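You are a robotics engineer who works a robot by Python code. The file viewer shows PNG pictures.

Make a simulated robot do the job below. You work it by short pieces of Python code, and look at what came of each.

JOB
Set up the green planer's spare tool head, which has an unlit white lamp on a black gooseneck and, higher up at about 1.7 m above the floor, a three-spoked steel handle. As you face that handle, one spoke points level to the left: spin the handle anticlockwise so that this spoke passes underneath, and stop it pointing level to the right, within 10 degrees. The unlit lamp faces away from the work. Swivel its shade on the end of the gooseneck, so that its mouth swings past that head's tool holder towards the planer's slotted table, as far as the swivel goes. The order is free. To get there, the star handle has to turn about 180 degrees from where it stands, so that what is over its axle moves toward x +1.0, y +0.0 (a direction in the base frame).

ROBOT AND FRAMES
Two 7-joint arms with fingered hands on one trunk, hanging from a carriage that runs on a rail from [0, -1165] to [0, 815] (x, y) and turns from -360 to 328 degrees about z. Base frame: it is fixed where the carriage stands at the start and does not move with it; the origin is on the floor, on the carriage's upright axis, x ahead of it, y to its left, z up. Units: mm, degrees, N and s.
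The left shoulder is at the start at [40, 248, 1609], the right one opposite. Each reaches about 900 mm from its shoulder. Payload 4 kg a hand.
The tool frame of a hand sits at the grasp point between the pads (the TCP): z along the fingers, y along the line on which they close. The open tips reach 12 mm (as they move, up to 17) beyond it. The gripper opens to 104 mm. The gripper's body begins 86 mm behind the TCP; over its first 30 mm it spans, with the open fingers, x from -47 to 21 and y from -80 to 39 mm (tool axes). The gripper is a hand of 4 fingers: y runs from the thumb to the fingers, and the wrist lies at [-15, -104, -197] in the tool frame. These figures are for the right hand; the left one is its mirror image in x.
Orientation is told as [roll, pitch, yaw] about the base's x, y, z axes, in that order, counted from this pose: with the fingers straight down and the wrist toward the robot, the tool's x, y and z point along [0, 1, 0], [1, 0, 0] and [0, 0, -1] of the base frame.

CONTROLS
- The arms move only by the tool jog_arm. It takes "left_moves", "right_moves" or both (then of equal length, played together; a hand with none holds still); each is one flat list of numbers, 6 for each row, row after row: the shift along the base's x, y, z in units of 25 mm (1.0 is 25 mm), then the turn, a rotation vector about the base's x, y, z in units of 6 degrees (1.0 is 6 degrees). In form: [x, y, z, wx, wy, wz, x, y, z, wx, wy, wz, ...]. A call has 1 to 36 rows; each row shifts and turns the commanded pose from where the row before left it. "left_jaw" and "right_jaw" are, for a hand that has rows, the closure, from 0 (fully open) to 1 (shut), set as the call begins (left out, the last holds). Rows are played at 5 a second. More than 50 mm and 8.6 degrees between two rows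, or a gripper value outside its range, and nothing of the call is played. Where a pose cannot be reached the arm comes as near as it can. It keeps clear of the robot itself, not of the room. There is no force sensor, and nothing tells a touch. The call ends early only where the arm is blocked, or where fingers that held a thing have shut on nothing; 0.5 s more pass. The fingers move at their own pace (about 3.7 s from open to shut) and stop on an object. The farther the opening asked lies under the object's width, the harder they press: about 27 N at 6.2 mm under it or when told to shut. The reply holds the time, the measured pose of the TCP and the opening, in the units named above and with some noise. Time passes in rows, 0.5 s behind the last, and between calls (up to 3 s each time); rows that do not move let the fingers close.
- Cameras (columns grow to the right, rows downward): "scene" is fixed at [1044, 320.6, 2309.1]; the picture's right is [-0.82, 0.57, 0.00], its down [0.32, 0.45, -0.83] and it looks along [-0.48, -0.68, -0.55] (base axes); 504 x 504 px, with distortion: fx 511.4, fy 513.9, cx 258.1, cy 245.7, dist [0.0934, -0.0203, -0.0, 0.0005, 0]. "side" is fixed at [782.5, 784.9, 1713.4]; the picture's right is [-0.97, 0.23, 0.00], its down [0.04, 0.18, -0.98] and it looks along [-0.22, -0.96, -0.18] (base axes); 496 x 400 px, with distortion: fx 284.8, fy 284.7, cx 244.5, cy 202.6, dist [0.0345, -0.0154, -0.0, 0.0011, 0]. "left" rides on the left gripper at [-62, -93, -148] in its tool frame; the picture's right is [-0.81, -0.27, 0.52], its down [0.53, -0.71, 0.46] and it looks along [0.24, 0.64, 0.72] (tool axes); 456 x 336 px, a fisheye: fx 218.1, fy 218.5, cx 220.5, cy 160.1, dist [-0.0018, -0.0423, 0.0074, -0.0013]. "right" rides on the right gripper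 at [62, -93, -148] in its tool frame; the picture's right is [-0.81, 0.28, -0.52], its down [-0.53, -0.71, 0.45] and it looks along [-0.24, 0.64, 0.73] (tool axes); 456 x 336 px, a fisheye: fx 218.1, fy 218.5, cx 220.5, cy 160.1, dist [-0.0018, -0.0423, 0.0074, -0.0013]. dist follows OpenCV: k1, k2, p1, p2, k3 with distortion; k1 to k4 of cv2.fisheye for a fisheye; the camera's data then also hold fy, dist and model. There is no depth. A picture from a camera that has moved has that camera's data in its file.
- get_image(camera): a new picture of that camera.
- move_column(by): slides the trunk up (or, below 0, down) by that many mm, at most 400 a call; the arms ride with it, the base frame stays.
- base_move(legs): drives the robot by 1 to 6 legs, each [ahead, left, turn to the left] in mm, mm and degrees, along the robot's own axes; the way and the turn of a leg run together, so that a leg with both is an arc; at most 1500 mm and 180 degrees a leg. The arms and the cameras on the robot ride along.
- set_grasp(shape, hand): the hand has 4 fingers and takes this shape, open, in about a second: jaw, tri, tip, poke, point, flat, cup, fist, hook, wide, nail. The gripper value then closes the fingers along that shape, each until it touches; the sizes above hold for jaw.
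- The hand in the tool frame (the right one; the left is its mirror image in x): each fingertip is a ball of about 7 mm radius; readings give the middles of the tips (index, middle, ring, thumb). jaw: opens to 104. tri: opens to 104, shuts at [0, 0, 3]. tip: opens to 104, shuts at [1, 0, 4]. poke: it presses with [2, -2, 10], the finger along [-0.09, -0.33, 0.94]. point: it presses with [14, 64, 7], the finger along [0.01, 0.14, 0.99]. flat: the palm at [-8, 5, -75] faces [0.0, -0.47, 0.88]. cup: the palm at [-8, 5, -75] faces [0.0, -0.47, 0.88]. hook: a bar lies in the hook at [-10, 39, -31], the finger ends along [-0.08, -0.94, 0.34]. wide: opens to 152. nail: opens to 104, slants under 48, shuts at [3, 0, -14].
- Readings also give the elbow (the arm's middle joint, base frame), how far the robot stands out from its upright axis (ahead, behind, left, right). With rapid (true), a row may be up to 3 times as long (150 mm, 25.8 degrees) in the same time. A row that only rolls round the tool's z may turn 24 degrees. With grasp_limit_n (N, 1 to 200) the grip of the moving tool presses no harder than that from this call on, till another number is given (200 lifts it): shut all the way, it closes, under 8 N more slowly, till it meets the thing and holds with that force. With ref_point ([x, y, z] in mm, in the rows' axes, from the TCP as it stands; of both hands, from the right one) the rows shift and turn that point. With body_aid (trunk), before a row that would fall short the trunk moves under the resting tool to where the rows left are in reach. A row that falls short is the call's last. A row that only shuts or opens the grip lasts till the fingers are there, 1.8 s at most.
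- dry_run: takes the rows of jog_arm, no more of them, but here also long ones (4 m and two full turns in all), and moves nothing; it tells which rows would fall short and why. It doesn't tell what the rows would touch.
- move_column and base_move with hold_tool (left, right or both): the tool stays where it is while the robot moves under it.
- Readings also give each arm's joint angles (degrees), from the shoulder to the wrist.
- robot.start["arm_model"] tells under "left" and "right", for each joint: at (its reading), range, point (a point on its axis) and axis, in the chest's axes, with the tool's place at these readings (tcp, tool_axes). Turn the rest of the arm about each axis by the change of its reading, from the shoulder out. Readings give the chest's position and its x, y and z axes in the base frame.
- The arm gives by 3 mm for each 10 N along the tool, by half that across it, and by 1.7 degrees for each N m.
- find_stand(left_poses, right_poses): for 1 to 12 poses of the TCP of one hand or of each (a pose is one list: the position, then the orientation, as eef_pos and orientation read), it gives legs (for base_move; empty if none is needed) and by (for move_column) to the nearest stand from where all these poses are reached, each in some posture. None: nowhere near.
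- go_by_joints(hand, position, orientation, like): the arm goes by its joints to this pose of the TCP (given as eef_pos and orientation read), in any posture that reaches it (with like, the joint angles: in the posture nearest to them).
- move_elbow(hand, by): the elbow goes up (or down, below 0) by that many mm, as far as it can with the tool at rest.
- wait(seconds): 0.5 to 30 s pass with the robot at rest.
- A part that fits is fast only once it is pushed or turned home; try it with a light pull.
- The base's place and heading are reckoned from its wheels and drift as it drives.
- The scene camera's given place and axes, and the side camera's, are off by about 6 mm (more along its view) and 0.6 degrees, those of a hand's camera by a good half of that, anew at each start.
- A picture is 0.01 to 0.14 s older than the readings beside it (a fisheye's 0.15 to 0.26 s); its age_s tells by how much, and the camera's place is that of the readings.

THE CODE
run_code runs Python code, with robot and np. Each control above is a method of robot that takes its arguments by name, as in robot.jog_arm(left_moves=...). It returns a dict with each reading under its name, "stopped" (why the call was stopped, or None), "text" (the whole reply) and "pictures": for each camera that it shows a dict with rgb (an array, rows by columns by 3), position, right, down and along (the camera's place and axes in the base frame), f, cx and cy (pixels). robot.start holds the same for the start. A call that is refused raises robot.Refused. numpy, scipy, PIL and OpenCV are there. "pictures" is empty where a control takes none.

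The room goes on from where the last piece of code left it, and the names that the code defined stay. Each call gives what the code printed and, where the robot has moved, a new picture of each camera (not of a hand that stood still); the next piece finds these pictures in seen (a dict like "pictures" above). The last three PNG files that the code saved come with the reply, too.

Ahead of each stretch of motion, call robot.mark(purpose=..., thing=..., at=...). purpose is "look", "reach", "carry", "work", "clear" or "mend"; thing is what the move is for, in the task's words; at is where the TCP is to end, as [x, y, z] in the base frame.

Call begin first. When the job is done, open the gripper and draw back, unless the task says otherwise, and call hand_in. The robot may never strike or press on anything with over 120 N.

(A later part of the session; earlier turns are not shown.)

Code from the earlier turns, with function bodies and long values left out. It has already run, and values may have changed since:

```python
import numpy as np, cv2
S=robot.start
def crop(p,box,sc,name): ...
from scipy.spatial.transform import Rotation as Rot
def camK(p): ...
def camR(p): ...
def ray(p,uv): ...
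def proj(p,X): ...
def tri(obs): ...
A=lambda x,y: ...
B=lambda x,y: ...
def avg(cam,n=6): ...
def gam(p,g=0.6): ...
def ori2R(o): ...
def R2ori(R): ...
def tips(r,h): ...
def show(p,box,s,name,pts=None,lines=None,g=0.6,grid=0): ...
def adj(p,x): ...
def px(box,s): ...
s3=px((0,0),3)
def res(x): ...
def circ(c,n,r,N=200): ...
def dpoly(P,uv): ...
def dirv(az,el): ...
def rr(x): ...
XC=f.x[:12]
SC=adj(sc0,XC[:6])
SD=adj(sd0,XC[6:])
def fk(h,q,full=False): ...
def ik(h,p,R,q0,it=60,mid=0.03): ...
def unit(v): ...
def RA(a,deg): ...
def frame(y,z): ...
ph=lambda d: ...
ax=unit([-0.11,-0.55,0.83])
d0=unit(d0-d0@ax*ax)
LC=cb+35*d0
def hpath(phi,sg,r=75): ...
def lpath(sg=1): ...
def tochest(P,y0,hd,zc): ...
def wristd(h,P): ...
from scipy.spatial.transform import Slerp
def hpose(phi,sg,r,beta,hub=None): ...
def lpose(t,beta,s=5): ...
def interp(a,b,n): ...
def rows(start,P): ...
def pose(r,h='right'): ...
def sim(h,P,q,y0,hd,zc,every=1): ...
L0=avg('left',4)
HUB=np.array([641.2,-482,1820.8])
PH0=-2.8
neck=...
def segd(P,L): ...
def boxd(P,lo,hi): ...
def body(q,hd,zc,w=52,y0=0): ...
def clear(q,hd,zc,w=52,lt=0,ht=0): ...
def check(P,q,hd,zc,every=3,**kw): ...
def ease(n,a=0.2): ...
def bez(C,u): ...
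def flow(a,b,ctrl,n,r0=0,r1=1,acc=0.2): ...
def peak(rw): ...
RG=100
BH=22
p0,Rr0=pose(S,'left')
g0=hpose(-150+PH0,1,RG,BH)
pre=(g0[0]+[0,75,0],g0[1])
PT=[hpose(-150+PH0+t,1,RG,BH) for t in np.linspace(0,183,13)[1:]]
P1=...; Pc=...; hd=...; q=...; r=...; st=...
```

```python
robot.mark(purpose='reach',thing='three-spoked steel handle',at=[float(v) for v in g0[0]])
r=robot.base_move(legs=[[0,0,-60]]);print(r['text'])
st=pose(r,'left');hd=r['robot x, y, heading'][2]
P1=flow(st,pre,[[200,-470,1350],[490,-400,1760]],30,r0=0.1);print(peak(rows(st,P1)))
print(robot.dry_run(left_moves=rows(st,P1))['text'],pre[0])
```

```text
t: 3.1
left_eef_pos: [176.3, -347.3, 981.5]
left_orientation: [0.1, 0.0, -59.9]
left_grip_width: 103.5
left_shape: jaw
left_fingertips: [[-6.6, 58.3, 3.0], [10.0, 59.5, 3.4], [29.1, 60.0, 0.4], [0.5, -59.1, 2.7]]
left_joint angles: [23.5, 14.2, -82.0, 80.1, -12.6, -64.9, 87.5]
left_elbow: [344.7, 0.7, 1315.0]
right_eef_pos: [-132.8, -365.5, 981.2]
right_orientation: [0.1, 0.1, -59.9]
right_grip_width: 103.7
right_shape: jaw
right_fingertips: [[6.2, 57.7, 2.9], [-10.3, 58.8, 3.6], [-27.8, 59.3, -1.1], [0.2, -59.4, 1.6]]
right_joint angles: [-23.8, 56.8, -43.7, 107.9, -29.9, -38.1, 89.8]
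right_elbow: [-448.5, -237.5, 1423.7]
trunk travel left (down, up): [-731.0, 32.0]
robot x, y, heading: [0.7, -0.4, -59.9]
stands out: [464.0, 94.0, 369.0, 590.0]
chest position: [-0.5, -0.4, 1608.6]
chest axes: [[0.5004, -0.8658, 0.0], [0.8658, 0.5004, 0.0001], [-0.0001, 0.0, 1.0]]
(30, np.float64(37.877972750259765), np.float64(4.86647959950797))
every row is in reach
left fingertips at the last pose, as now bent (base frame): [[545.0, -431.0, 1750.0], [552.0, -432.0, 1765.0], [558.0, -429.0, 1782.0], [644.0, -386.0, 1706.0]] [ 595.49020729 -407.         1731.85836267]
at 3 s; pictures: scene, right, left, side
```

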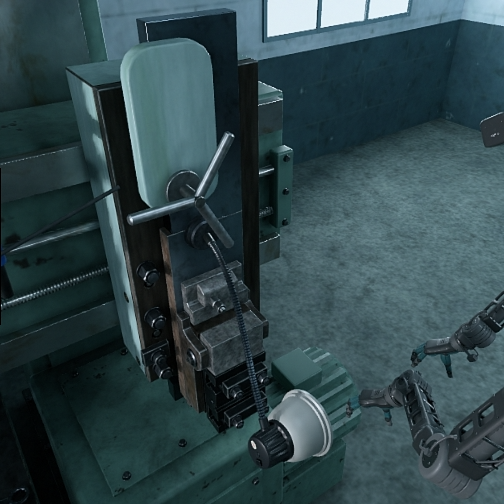

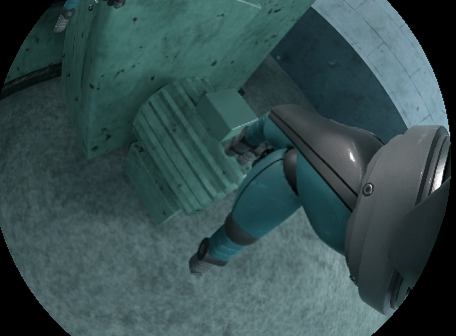

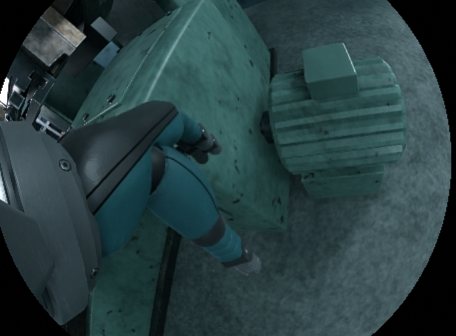

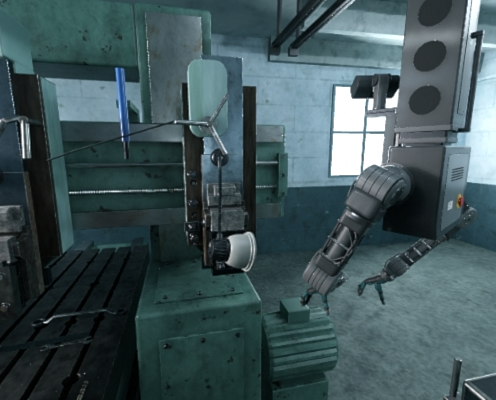

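```python
def brief(r):
    print(r['stopped'],'t',r['t'],r['left_eef_pos'],r['left_orientation'],'w',r['left_grip_width'],'\n q',r['left_joint angles'],'elbow',r['left_elbow'],'chest',r['chest position'],'\n tips',r['left_fingertips'])
def err(r,c):
    p,R=pose(r,'left');return (p-c[0]).round(1),np.degrees(Rot.from_matrix(R@c[1].T).as_rotvec()).round(2)
r=robot.jog_arm(left_moves=rows(st,P1),left_jaw=0.45);cmd=P1[-1];brief(r);print(err(r,cmd))
def snap(n=3):
    return adj(avg('scene',n),XC[:6]),adj(avg('side',n),XC[6:]),avg('left',n)
s1,d1,l1=snap();r1=r
def star(t,hub=None):
    hub=HUB if hub is None else hub
    return [np.linspace(hub,hub+142*ph(PH0+t+k),12) for k in(90,-30,210)]
show(l1,(0,0,456,336),3,'a.png',tips(r,'left'),star(0)+[neck],grid=50)
show(s1,(110,110,350,350),4,'b.png',tips(r,'left'),star(0),grid=20)
show(d1,(150,70,290,210),7,'c.png',tips(r,'left'),star(0),grid=20)
```

```text
None t 9.6 [595.1, -406.8, 1729.6] [79.0, -25.3, -155.6] w 55.8 
 q [71.6, 70.9, -48.0, 97.6, 136.3, -26.1, -107.1] elbow [556.3, 129.7, 1586.4] chest [0.6, -1.2, 1607.7] 
 tips [[-5.9, 35.6, 4.1], [10.9, 34.9, 3.5], [26.6, 36.1, 0.2], [-0.1, -37.2, 3.0]]
(array([-0.4,  0.2, -2.3]), array([-0.01,  0.24, -0.07]))
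at 10 s; pictures: scene, left, side, a.png, b.png, c.png
```

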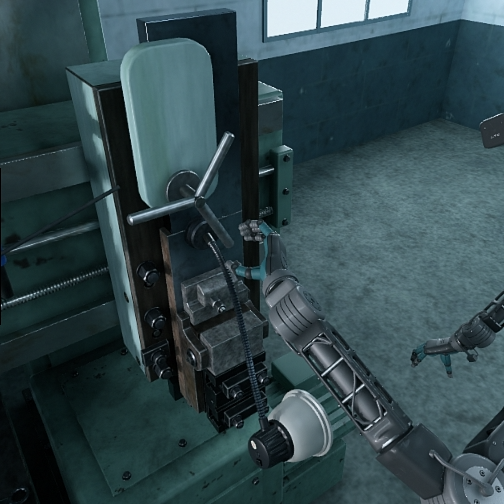

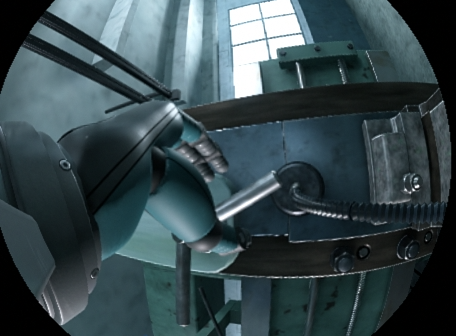

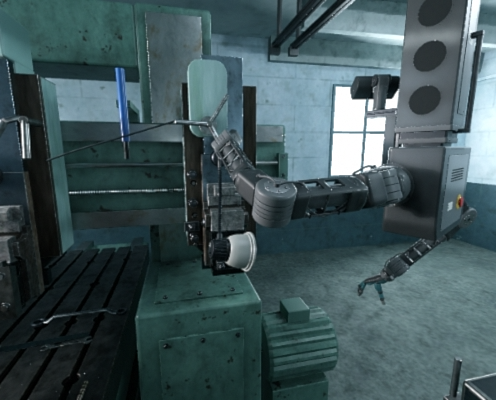

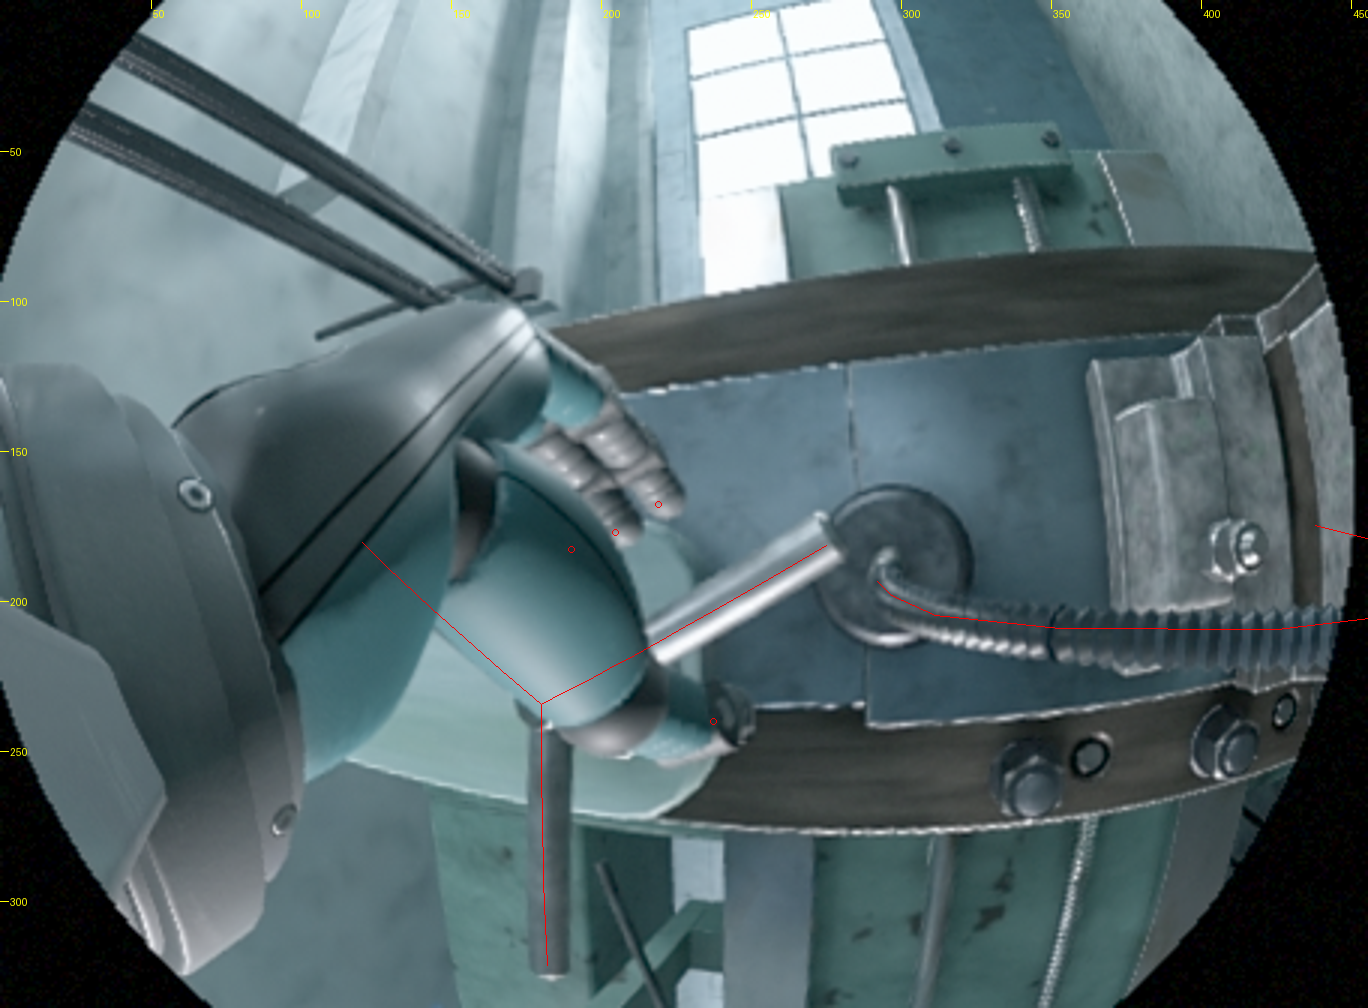

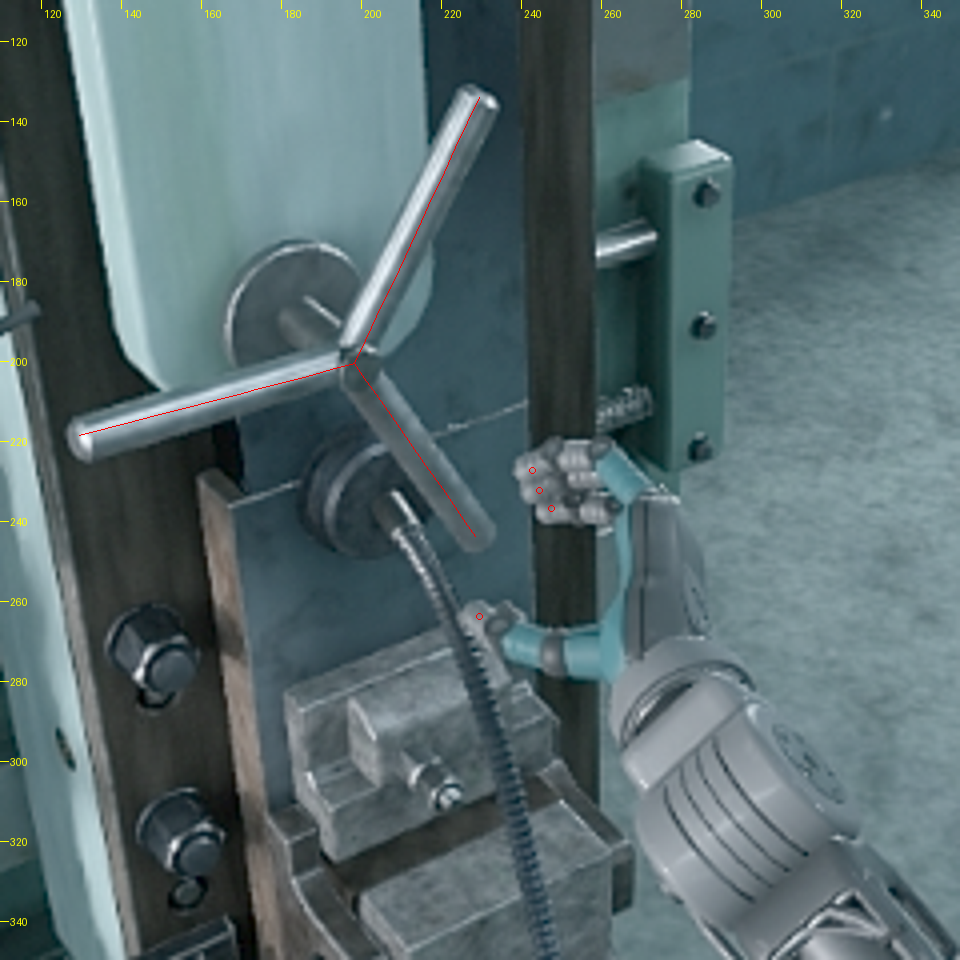

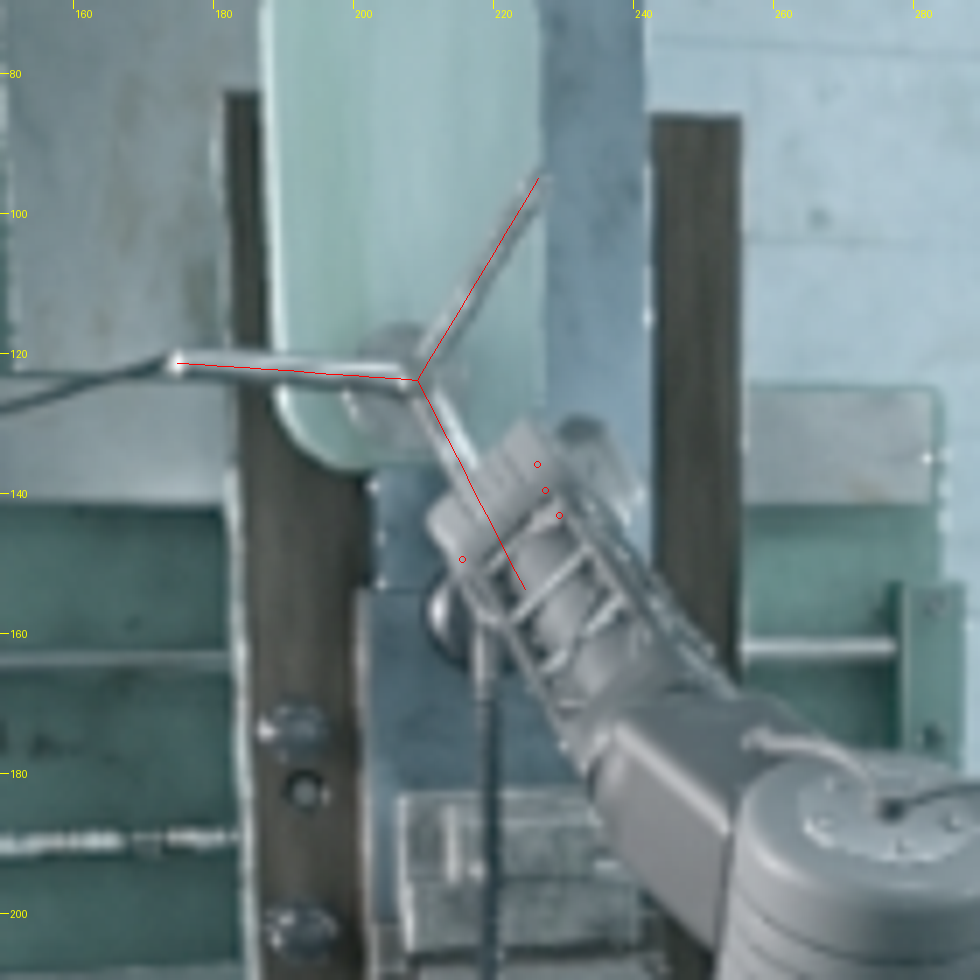

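```python
print(tri([(SC,A(478,538)),(SD,B(455,502)),(l1,s3(826-8,535+3))]),tri([(SC,A(84,440)),(SD,B(150,311)),(l1,s3(551-8,972+3))]))
HUB=np.array([641.2,-481,1820.8])
def hp(t):
    p,R=hpose(-150+PH0+t,1,RG,BH);return p+3*R[:,2]+[0,0,2],R
P=flow(cmd,hp(0),[],7,acc=0.35)
r=robot.jog_arm(left_moves=rows(cmd,P),left_jaw=0.55);cmd=P[-1];brief(r);print(err(r,cmd))
r=robot.jog_arm(left_moves=[0]*6,left_jaw=1.0);brief(r);print(err(r,cmd))
s1,d1,l1=snap()
show(l1,(100,80,360,336),4,'a.png',tips(r,'left'),star(0),grid=50)
show(s1,(110,110,310,310),5,'b.png',tips(r,'left'),star(0),grid=20)
```

```text
(array([ 574.38111361, -479.04871086, 1696.33696153]), [2.5, 1.5, 1.0]) (array([ 784.55723883, -475.65578402, 1827.36080195]), [1.5, 0.2, 1.4])
None t 11.5 [596.4, -484.0, 1731.5] [79.0, -25.3, -155.6] w 46.3 
 q [77.1, 57.1, -51.6, 85.2, 127.5, -27.5, -105.1] elbow [558.4, 51.6, 1582.0] chest [0.5, -1.2, 1607.7] 
 tips [[-6.3, 30.2, 4.0], [10.5, 30.3, 3.1], [26.6, 30.6, -0.7], [0.4, -31.7, 3.2]]
(array([-0.1, -0.2, -1.8]), array([-0.01,  0.24, -0.07]))
None t 13.8 [597.2, -484.8, 1731.8] [79.1, -25.2, -155.6] w 11.8 
 q [77.2, 56.8, -51.6, 84.9, 127.5, -27.5, -105.4] elbow [555.5, 48.0, 1582.6] chest [0.6, -1.5, 1607.7] 
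 tips [[-7.0, 13.9, 2.9], [9.9, 15.2, 3.5], [26.5, 18.4, -0.3], [-0.1, -10.9, 2.4]]
(array([ 0.7, -1. , -1.5]), array([-0.05,  0.11, -0.03]))
at 14 s; pictures: scene, left, side, a.png, b.png
```

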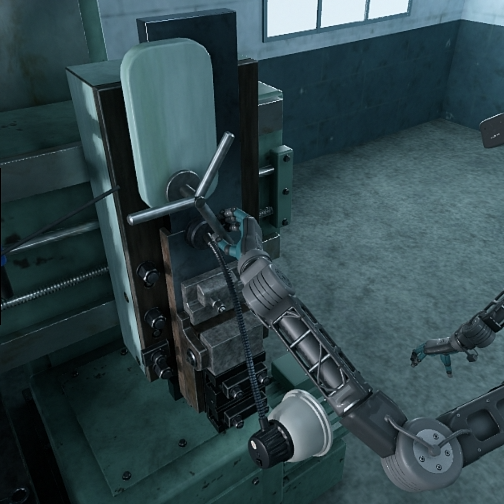

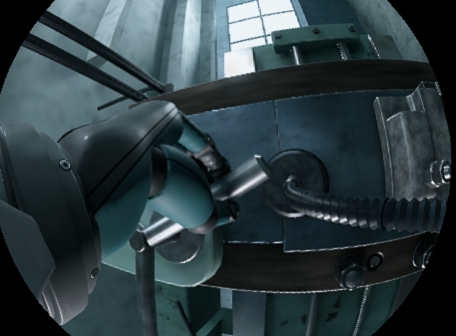

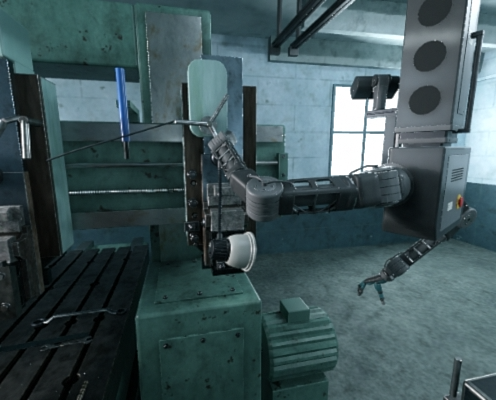

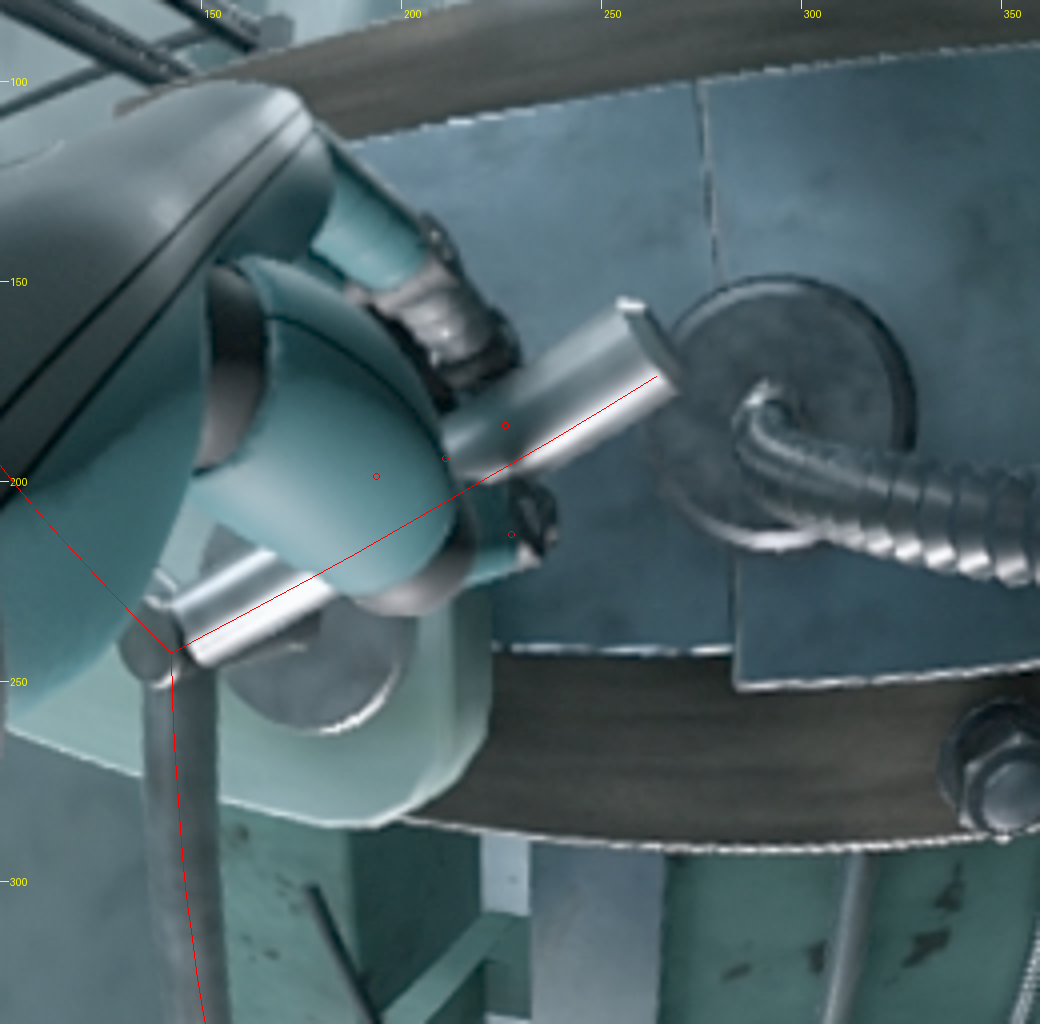

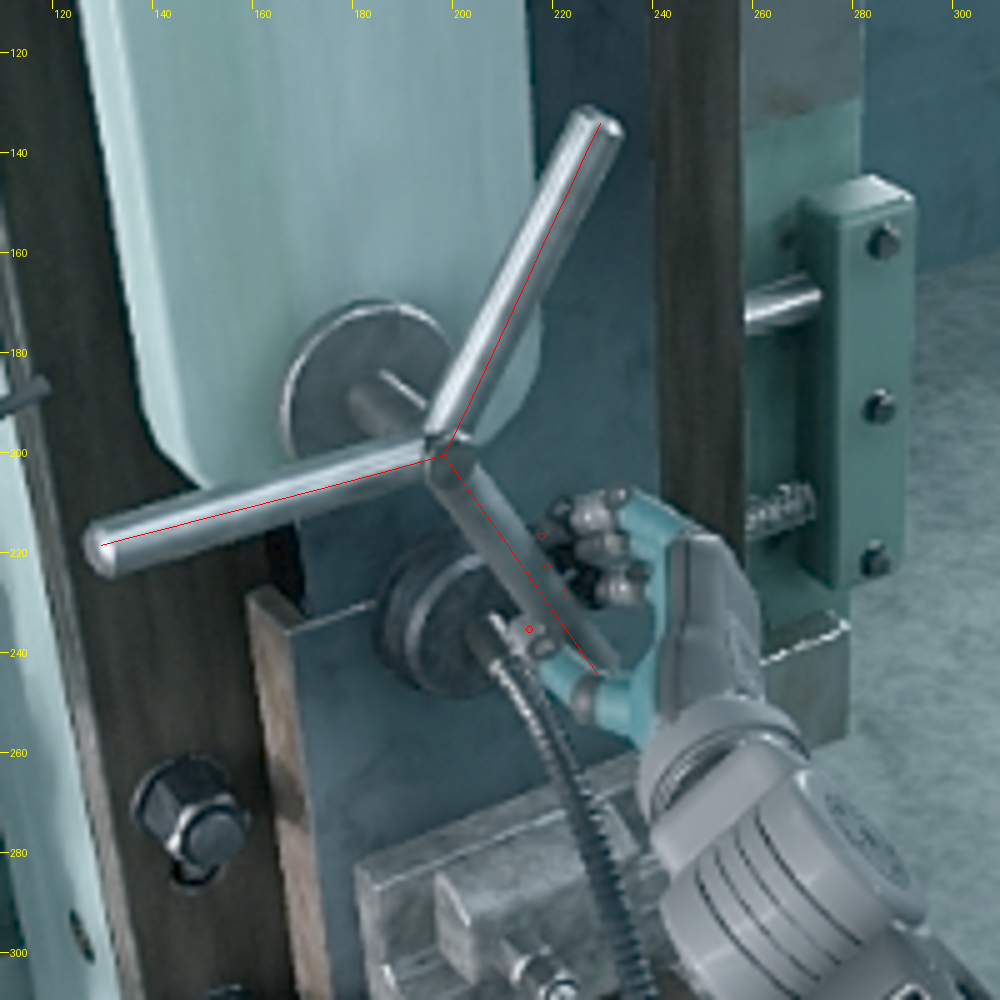

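```python
P=[hp(183*t) for t in ease(36,0.15)];rw=rows(cmd,P);print(peak(rw))
dr=robot.dry_run(left_moves=rw);print(dr['text'])
if 'every row is in reach' in dr['text']:
    robot.mark(purpose='work',thing='three-spoked steel handle',at=[float(v) for v in P[-1][0]])
    r=robot.jog_arm(left_moves=rw);cmd=P[-1];brief(r);print(err(r,cmd))
    s1,d1,l1=snap()
    show(s1,(110,90,310,290),5,'b.png',tips(r,'left'),star(180-PH0),grid=20)
    show(d1,(150,70,290,210),7,'c.png',tips(r,'left'),star(180-PH0),grid=20)
```

```text
(36, np.float64(10.423590779540858), np.float64(5.974607013301112))
every row is in reach
left fingertips at the last pose, as now bent (base frame): [[703.0, -492.0, 1909.0], [695.0, -493.0, 1893.0], [691.0, -491.0, 1877.0], [681.0, -482.0, 1914.0]]
None t 21.3 [686.2, -485.8, 1913.3] [-102.3, 27.0, -25.3] w 10.8 
 q [136.7, 42.5, -124.6, 54.8, 140.2, -27.8, 96.8] elbow [504.6, 26.5, 1784.0] chest [-0.3, -0.4, 1608.9] 
 tips [[-4.6, 11.1, 2.9], [10.6, 13.8, 4.0], [26.2, 16.4, 0.2], [0.4, -11.3, 1.7]]
(array([-4.3, -2. ,  3.5]), array([-0.34, -0.72, -0.24]))
at 21 s; pictures: scene, left, side, b.png, c.png
```

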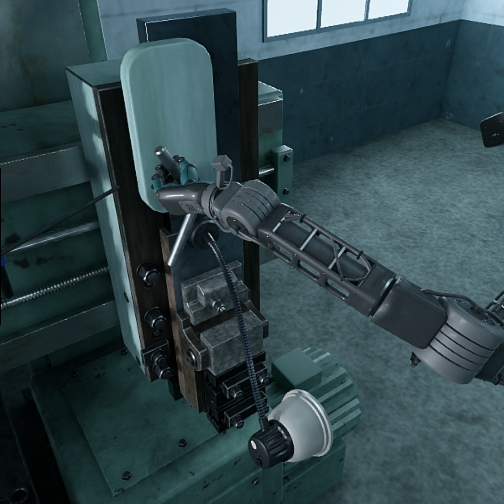

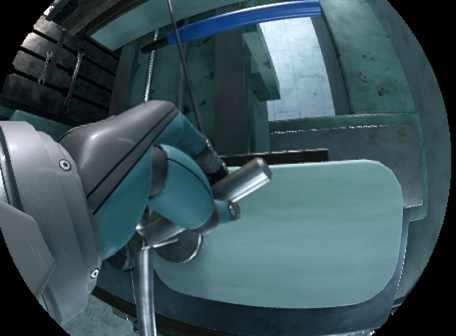

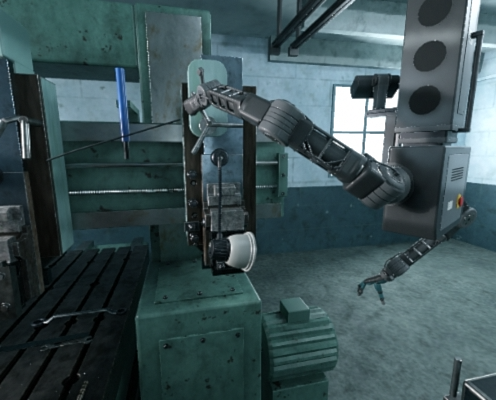

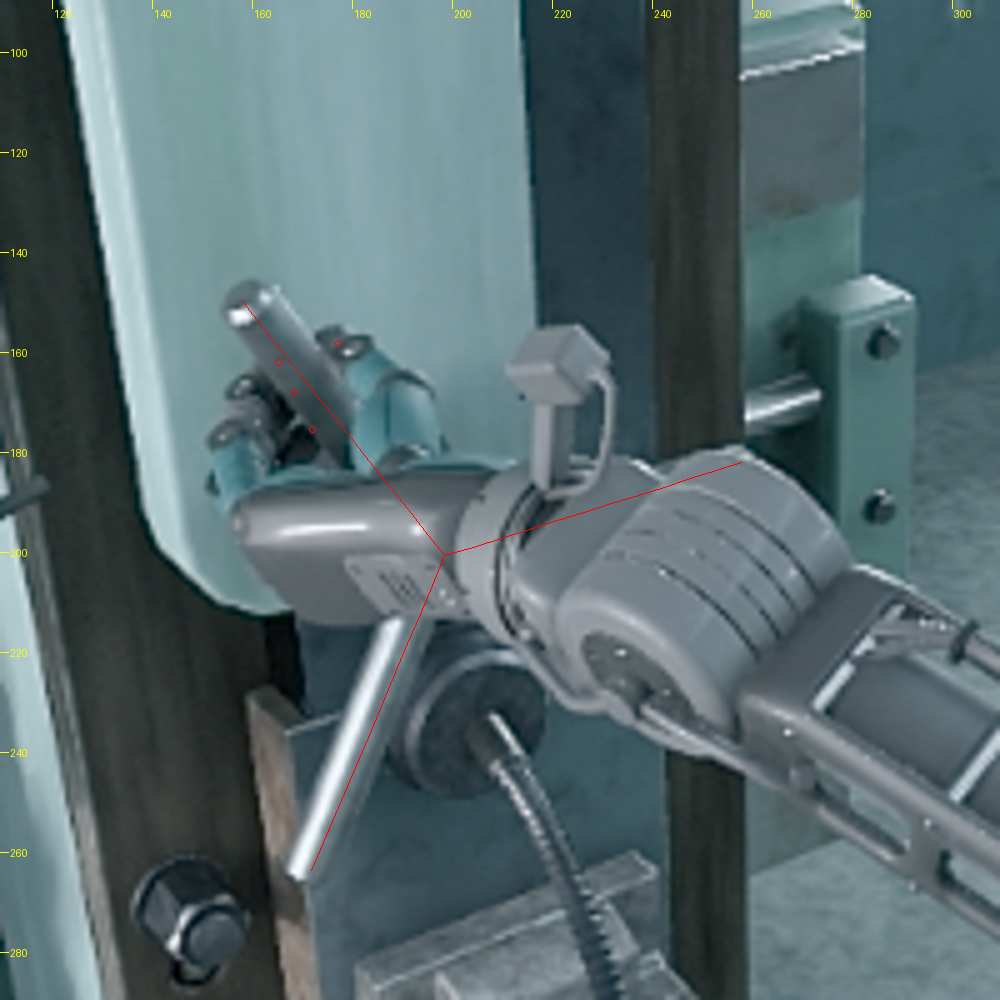

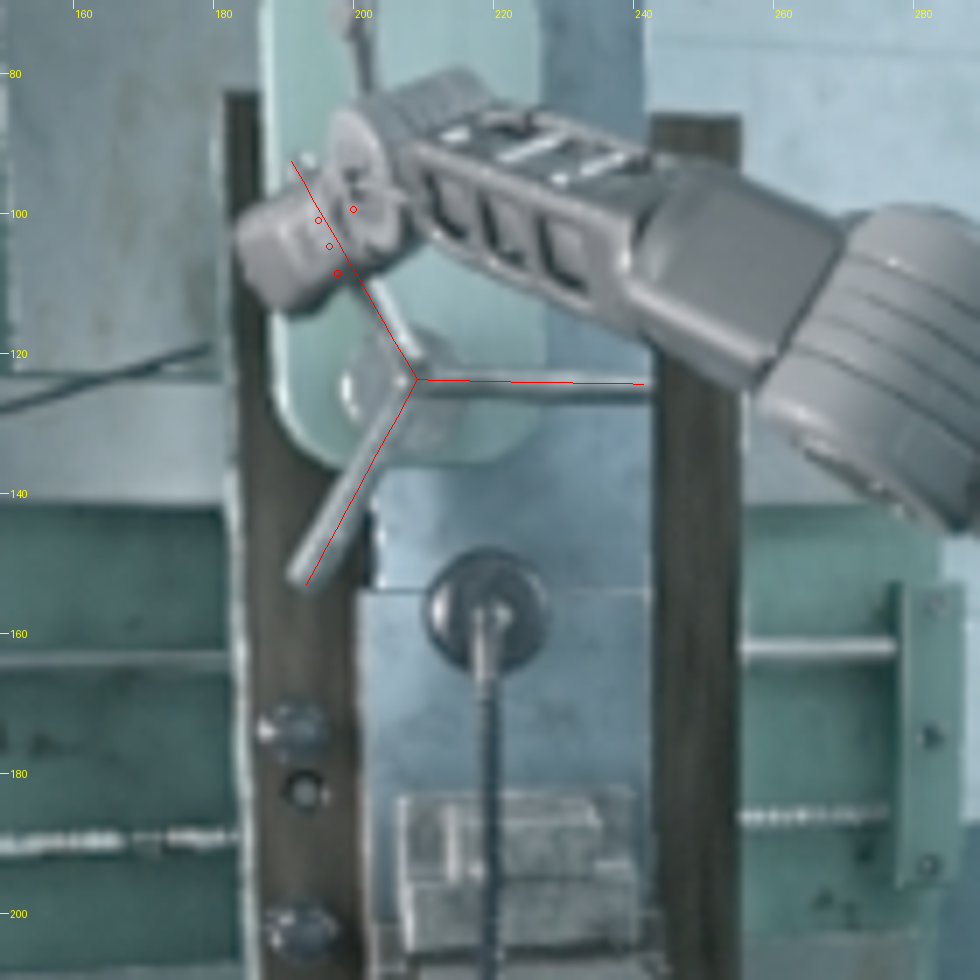

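```python
prof=[(-35,29),(-30,34),(14,40),(16,44),(25,44),(108,77)]
def lampl(t,a=None,c=None):
    a=ax if a is None else a;c=LC if c is None else c
    d=RA(a,t)@d0;return [circ(c+s*d,d,rr_,60) for s,rr_ in prof]+[np.array([c,c+90*a])]
show(SC,(230,370,350,490),8,'a.png',[LC],lampl(0));show(SD,(195,215,265,285),14,'b.png',[LC],lampl(0))
BL=25
gl=lpose(0,BL,-12);prel=(gl[0]-85*gl[1][:,2],gl[1]);print(prel[0])
DC=230
sl=Slerp([0,1],Rot.from_matrix([cmd[1],prel[1]]))
W=(np.array([712,-165,1715.]),sl(0.4).as_matrix());W2=(W[0]-[0,0,DC],W[1])
PA=flow(cmd,W,[cmd[0]+[-15,170,5],[712,-190,1850]],16,r0=0.25,acc=0.3)
PB=flow(W2,prel,[[712,-100,1400],[680,-105,1270]],14,acc=0.3)
print(peak(rows(cmd,PA)),peak(rows(W2,PB)))
q=check(PA,r['left_joint angles'],hd,1609,every=2,w=80,ht=181)
q=check([W2]+PB+[gl],q,hd,1609-DC,every=2,w=104,ht=181)
for t in range(20,181,20): q=check([lpose(t,BL,-12)],q,hd,1609-DC,w=76,lt=t,ht=181)
up=lambda P:[(p+[0,0,DC],R) for p,R in P]
print(robot.dry_run(left_moves=rows(cmd,PA[1::2]+up(PB[1::2]+[gl]+[lpose(t,BL,-12) for t in range(15,181,15)])))['text'])
```

```text
[ 670.04187314 -218.00514189 1261.44137892]
(16, np.float64(36.71227957183063), np.float64(3.4126852969849057)) (14, np.float64(29.49534266975765), np.float64(4.386739815534226))
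1 [ 689. -469. 1910.] [123.  49. -95.  58. 109. -37. 109.] 0.0 {'neck': 203, 'shade': 349, 'cap': 383, 'head': 47, 'star': 23}
3 [ 687. -423. 1908.] [114.  57. -77.  68.  96. -44. 115.] 0.0 {'neck': 210, 'shade': 341, 'cap': 368, 'head': 92, 'star': 36}
5 [ 688. -353. 1897.] [105.  68. -63.  80.  96. -47. 115.] 0.0 {'neck': 219, 'shade': 347, 'cap': 375, 'head': 161, 'star': 96}
7 [ 694. -284. 1872.] [ 91.  81. -53.  89. 110. -42. 109.] 0.0 {'neck': 231, 'shade': 367, 'cap': 395, 'head': 224, 'star': 160}
9 [ 702. -225. 1830.] [ 81.  95. -54.  95. 141. -32.  88.] 0.0 {'neck': 238, 'shade': 386, 'cap': 370, 'head': 279, 'star': 209}
11 [ 710. -184. 1773.] [105. 103. -87.  98. 164. -32.  65.] 5.5 {'neck': 234, 'shade': 336, 'cap': 316, 'head': 280, 'star': 242}
13 [ 712. -168. 1730.] [ 132.  108. -114.   99.  164.  -35.   61.] 2.0 {'neck': 222, 'shade': 299, 'cap': 276, 'head': 271, 'star': 255}
15 [ 712. -165. 1715.] [ 137.  110. -120.   99.  164.  -36.   60.] 0.0 {'neck': 216, 'shade': 286, 'cap': 262, 'head': 267, 'star': 258}
1 [ 712. -163. 1482.] [ 139.  110. -121.   99.  164.  -37.   60.] 0.0 {'neck': 97, 'shade': 124, 'cap': 67, 'head': 211, 'star': 348}
3 [ 711. -148. 1459.] [ 146.  116. -128.   99.  163.  -40.   59.] 0.0 {'neck': 91, 'shade': 114, 'cap': 58, 'head': 214, 'star': 372}
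5 [ 706. -128. 1409.] [ 157.  127. -137.   97.  161.  -48.   58.] 0.0 {'neck': 74, 'shade': 95, 'cap': 35, 'head': 217, 'star': 416}
7 [ 696. -124. 1351.] [ 166.  139. -142.   94.  156.  -56.   58.] 0.0 {'neck': 65, 'shade': 68, 'cap': 16, 'head': 214, 'star': 456}
9 [ 684. -144. 1298.] [ 170.  147. -147.   89.  158.  -61.   54.] 26.9 {'neck': 87, 'shade': 59, 'cap': 45, 'head': 205, 'star': 497}
11 [ 674. -187. 1268.] [ 170.  147. -147.   85.  163.  -63.   48.] 136.2 {'neck': 115, 'shade': 90, 'cap': 70, 'head': 227, 'star': 520}
13 [ 670. -215. 1262.] [ 170.  147. -147.   83.  164.  -63.   47.] 193.5 {'neck': 127, 'shade': 103, 'cap': 81, 'head': 234, 'star': 529}
15 [ 653. -231. 1344.] [ 170.  147. -147.   95.  164.  -50.   51.] 179.7 {'neck': 61, 'shade': 69, 'cap': 12, 'head': 203, 'star': 458}
0 [ 651. -227. 1346.] [ 170.  147. -147.   95.  164.  -48.   31.] 179.7 {'neck': 72, 'shade': 77, 'cap': 24, 'head': 213, 'star': 464}
0 [ 648. -225. 1347.] [ 170.  147. -147.   95.  164.  -47.   10.] 185.1 {'neck': 81, 'shade': 75, 'cap': 34, 'head': 213, 'star': 466}
0 [ 644. -223. 1348.] [ 170.  147. -147.   94.  164.  -48.  -11.] 197.1 {'neck': 88, 'shade': 67, 'cap': 45, 'head': 215, 'star': 469}
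0 [ 640. -222. 1348.] [ 170.  147. -147.   93.  164.  -51.  -31.] 214.6 {'neck': 88, 'shade': 58, 'cap': 46, 'head': 219, 'star': 473}
0 [ 636. -223. 1347.] [ 170.  147. -147.   92.  164.  -54.  -51.] 234.3 {'neck': 82, 'shade': 46, 'cap': 44, 'head': 222, 'star': 480}
0 [ 633. -225. 1345.] [ 170.  147. -147.   91.  164.  -59.  -71.] 251.4 {'neck': 79, 'shade': 35, 'cap': 39, 'head': 226, 'star': 488}
0 [ 630. -228. 1343.] [ 170.  147. -147.   90.  164.  -63.  -90.] 262.0 {'neck': 79, 'shade': 28, 'cap': 39, 'head': 232, 'star': 494}
0 [ 629. -231. 1341.] [ 170.  147. -147.   89.  164.  -67. -110.] 264.1 {'neck': 82, 'shade': 25, 'cap': 40, 'head': 232, 'star': 497}
0 [ 630. -234. 1338.] [ 170.  147. -147.   89.  164.  -71. -130.] 257.4 {'neck': 84, 'shade': 23, 'cap': 38, 'head': 233, 'star': 499}
every row is in reach
left fingertips at the last pose, as now bent (base frame): [[621.0, -231.0, 1578.0], [635.0, -229.0, 1582.0], [650.0, -221.0, 1587.0], [632.0, -241.0, 1560.0]]
at 21 s; pictures: scene, side, a.png, b.png
```

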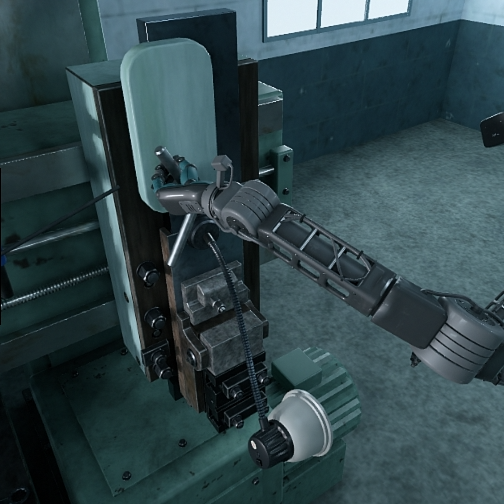

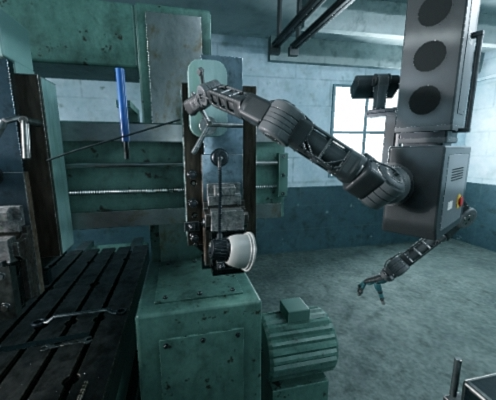

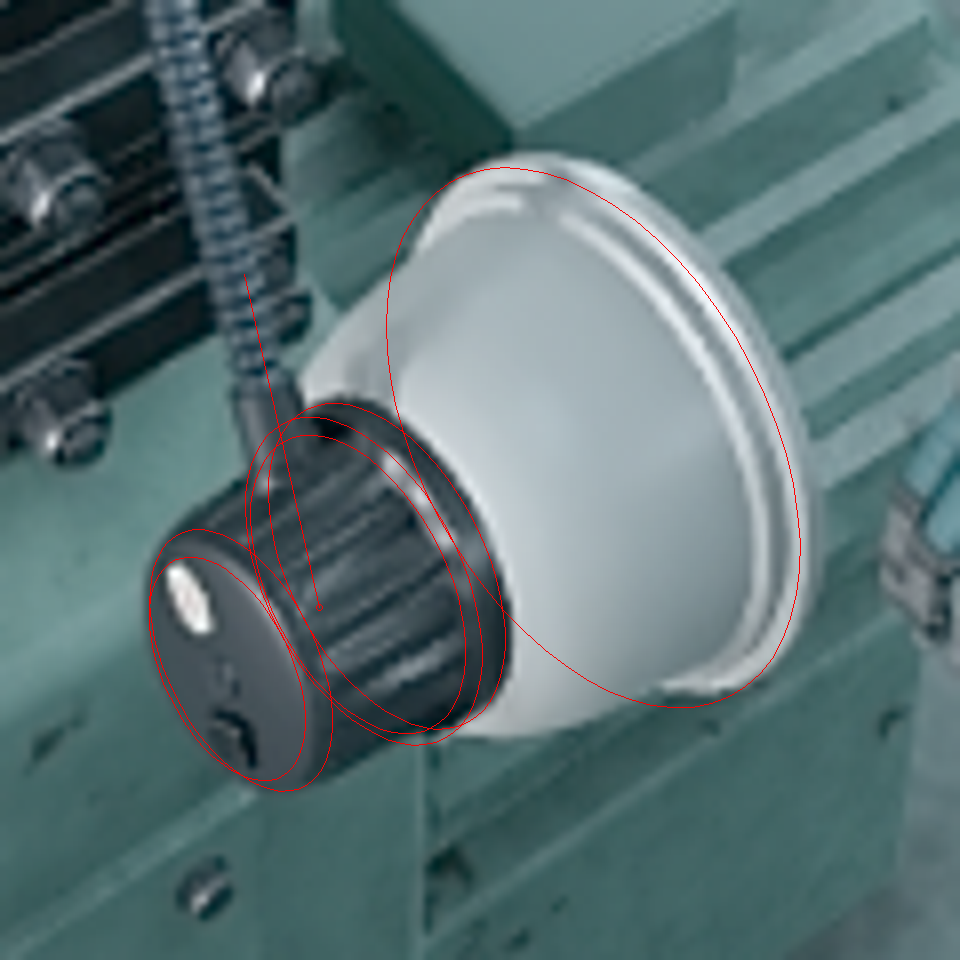

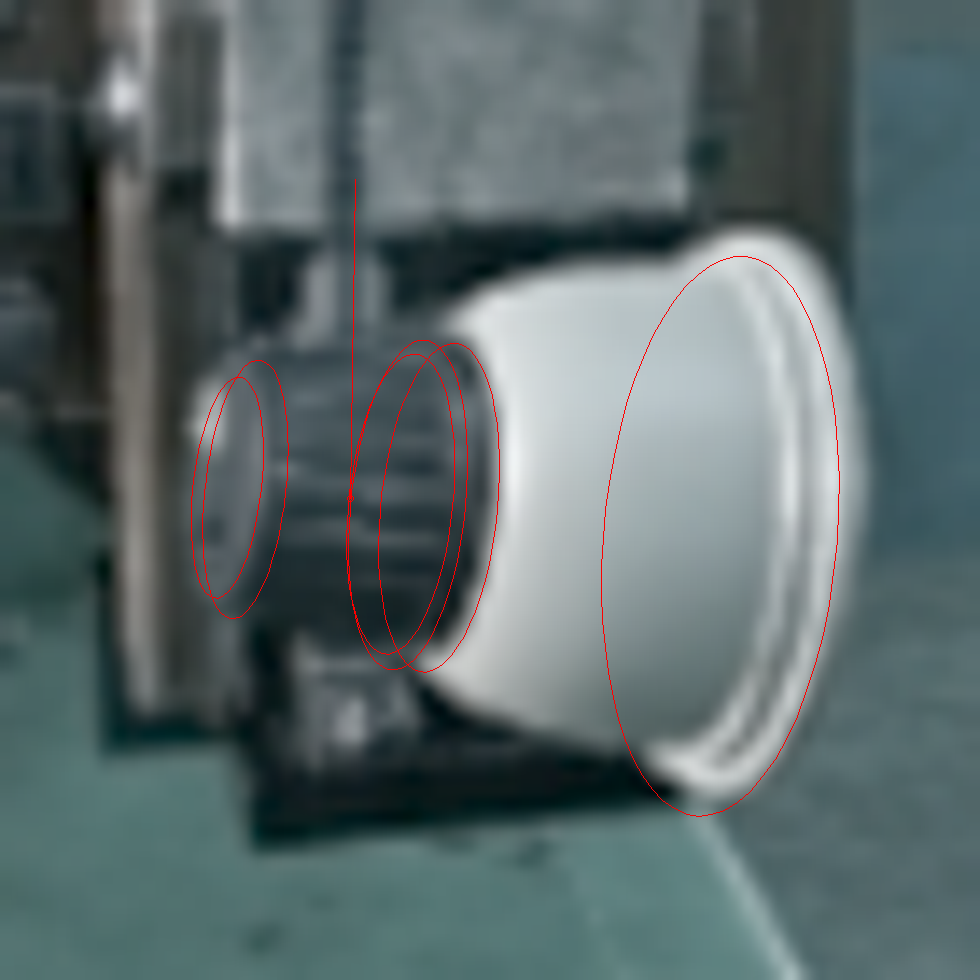

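```python
d0=dirv(187,-11);ax=unit(ax-(ax@d0)*d0);LC=np.array([641,-232,1343.]);print(ax,d0)
prof=[(-35,29),(-30,34),(14,40),(25,44),(110,77)]
robot.mark(purpose='clear',thing='three-spoked steel handle',at=[float(v) for v in W[0]])
r=robot.jog_arm(left_moves=[0]*6,left_jaw=0.58);brief(r)
if r['left_grip_width']>34:
    r=robot.jog_arm(left_moves=rows(cmd,PA),left_jaw=0.0);cmd=PA[-1];brief(r);print(err(r,cmd))
s1,d1,l1=snap()
show(s1,(110,90,310,290),5,'b.png',None,star(180-PH0),grid=20)
show(l1,(0,0,456,336),3,'a.png',None,star(180-PH0)+[neck],grid=50)
```

```text
[-0.09561873 -0.54735468  0.83142042] [-0.97431028 -0.11963026 -0.190809  ]
None t 22.5 [689.5, -483.7, 1909.8] [-102.2, 27.6, -25.0] w 45.6 
 q [136.8, 42.9, -124.9, 54.9, 140.1, -28.2, 97.0] elbow [504.8, 28.4, 1785.4] chest [-0.5, 0.0, 1608.9] 
 tips [[-5.6, 28.4, 3.0], [11.1, 29.7, 3.9], [27.2, 29.8, -0.4], [0.3, -31.2, 3.2]]
None t 26.2 [710.5, -165.0, 1715.3] [-131.6, 26.7, -50.4] w 103.0 
 q [153.0, 114.3, -128.6, 99.3, 149.1, -38.7, 70.7] elbow [481.9, 274.1, 1501.3] chest [-0.5, 0.0, 1609.2] 
 tips [[-5.5, 57.1, 3.5], [10.0, 59.3, 4.1], [27.7, 60.4, 0.2], [0.3, -59.5, 2.0]]
(array([-1.5,  0. ,  0.3]), array([ 0.08, -0.02,  0.34]))
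at 26 s; pictures: scene, left, side, b.png, a.png
```

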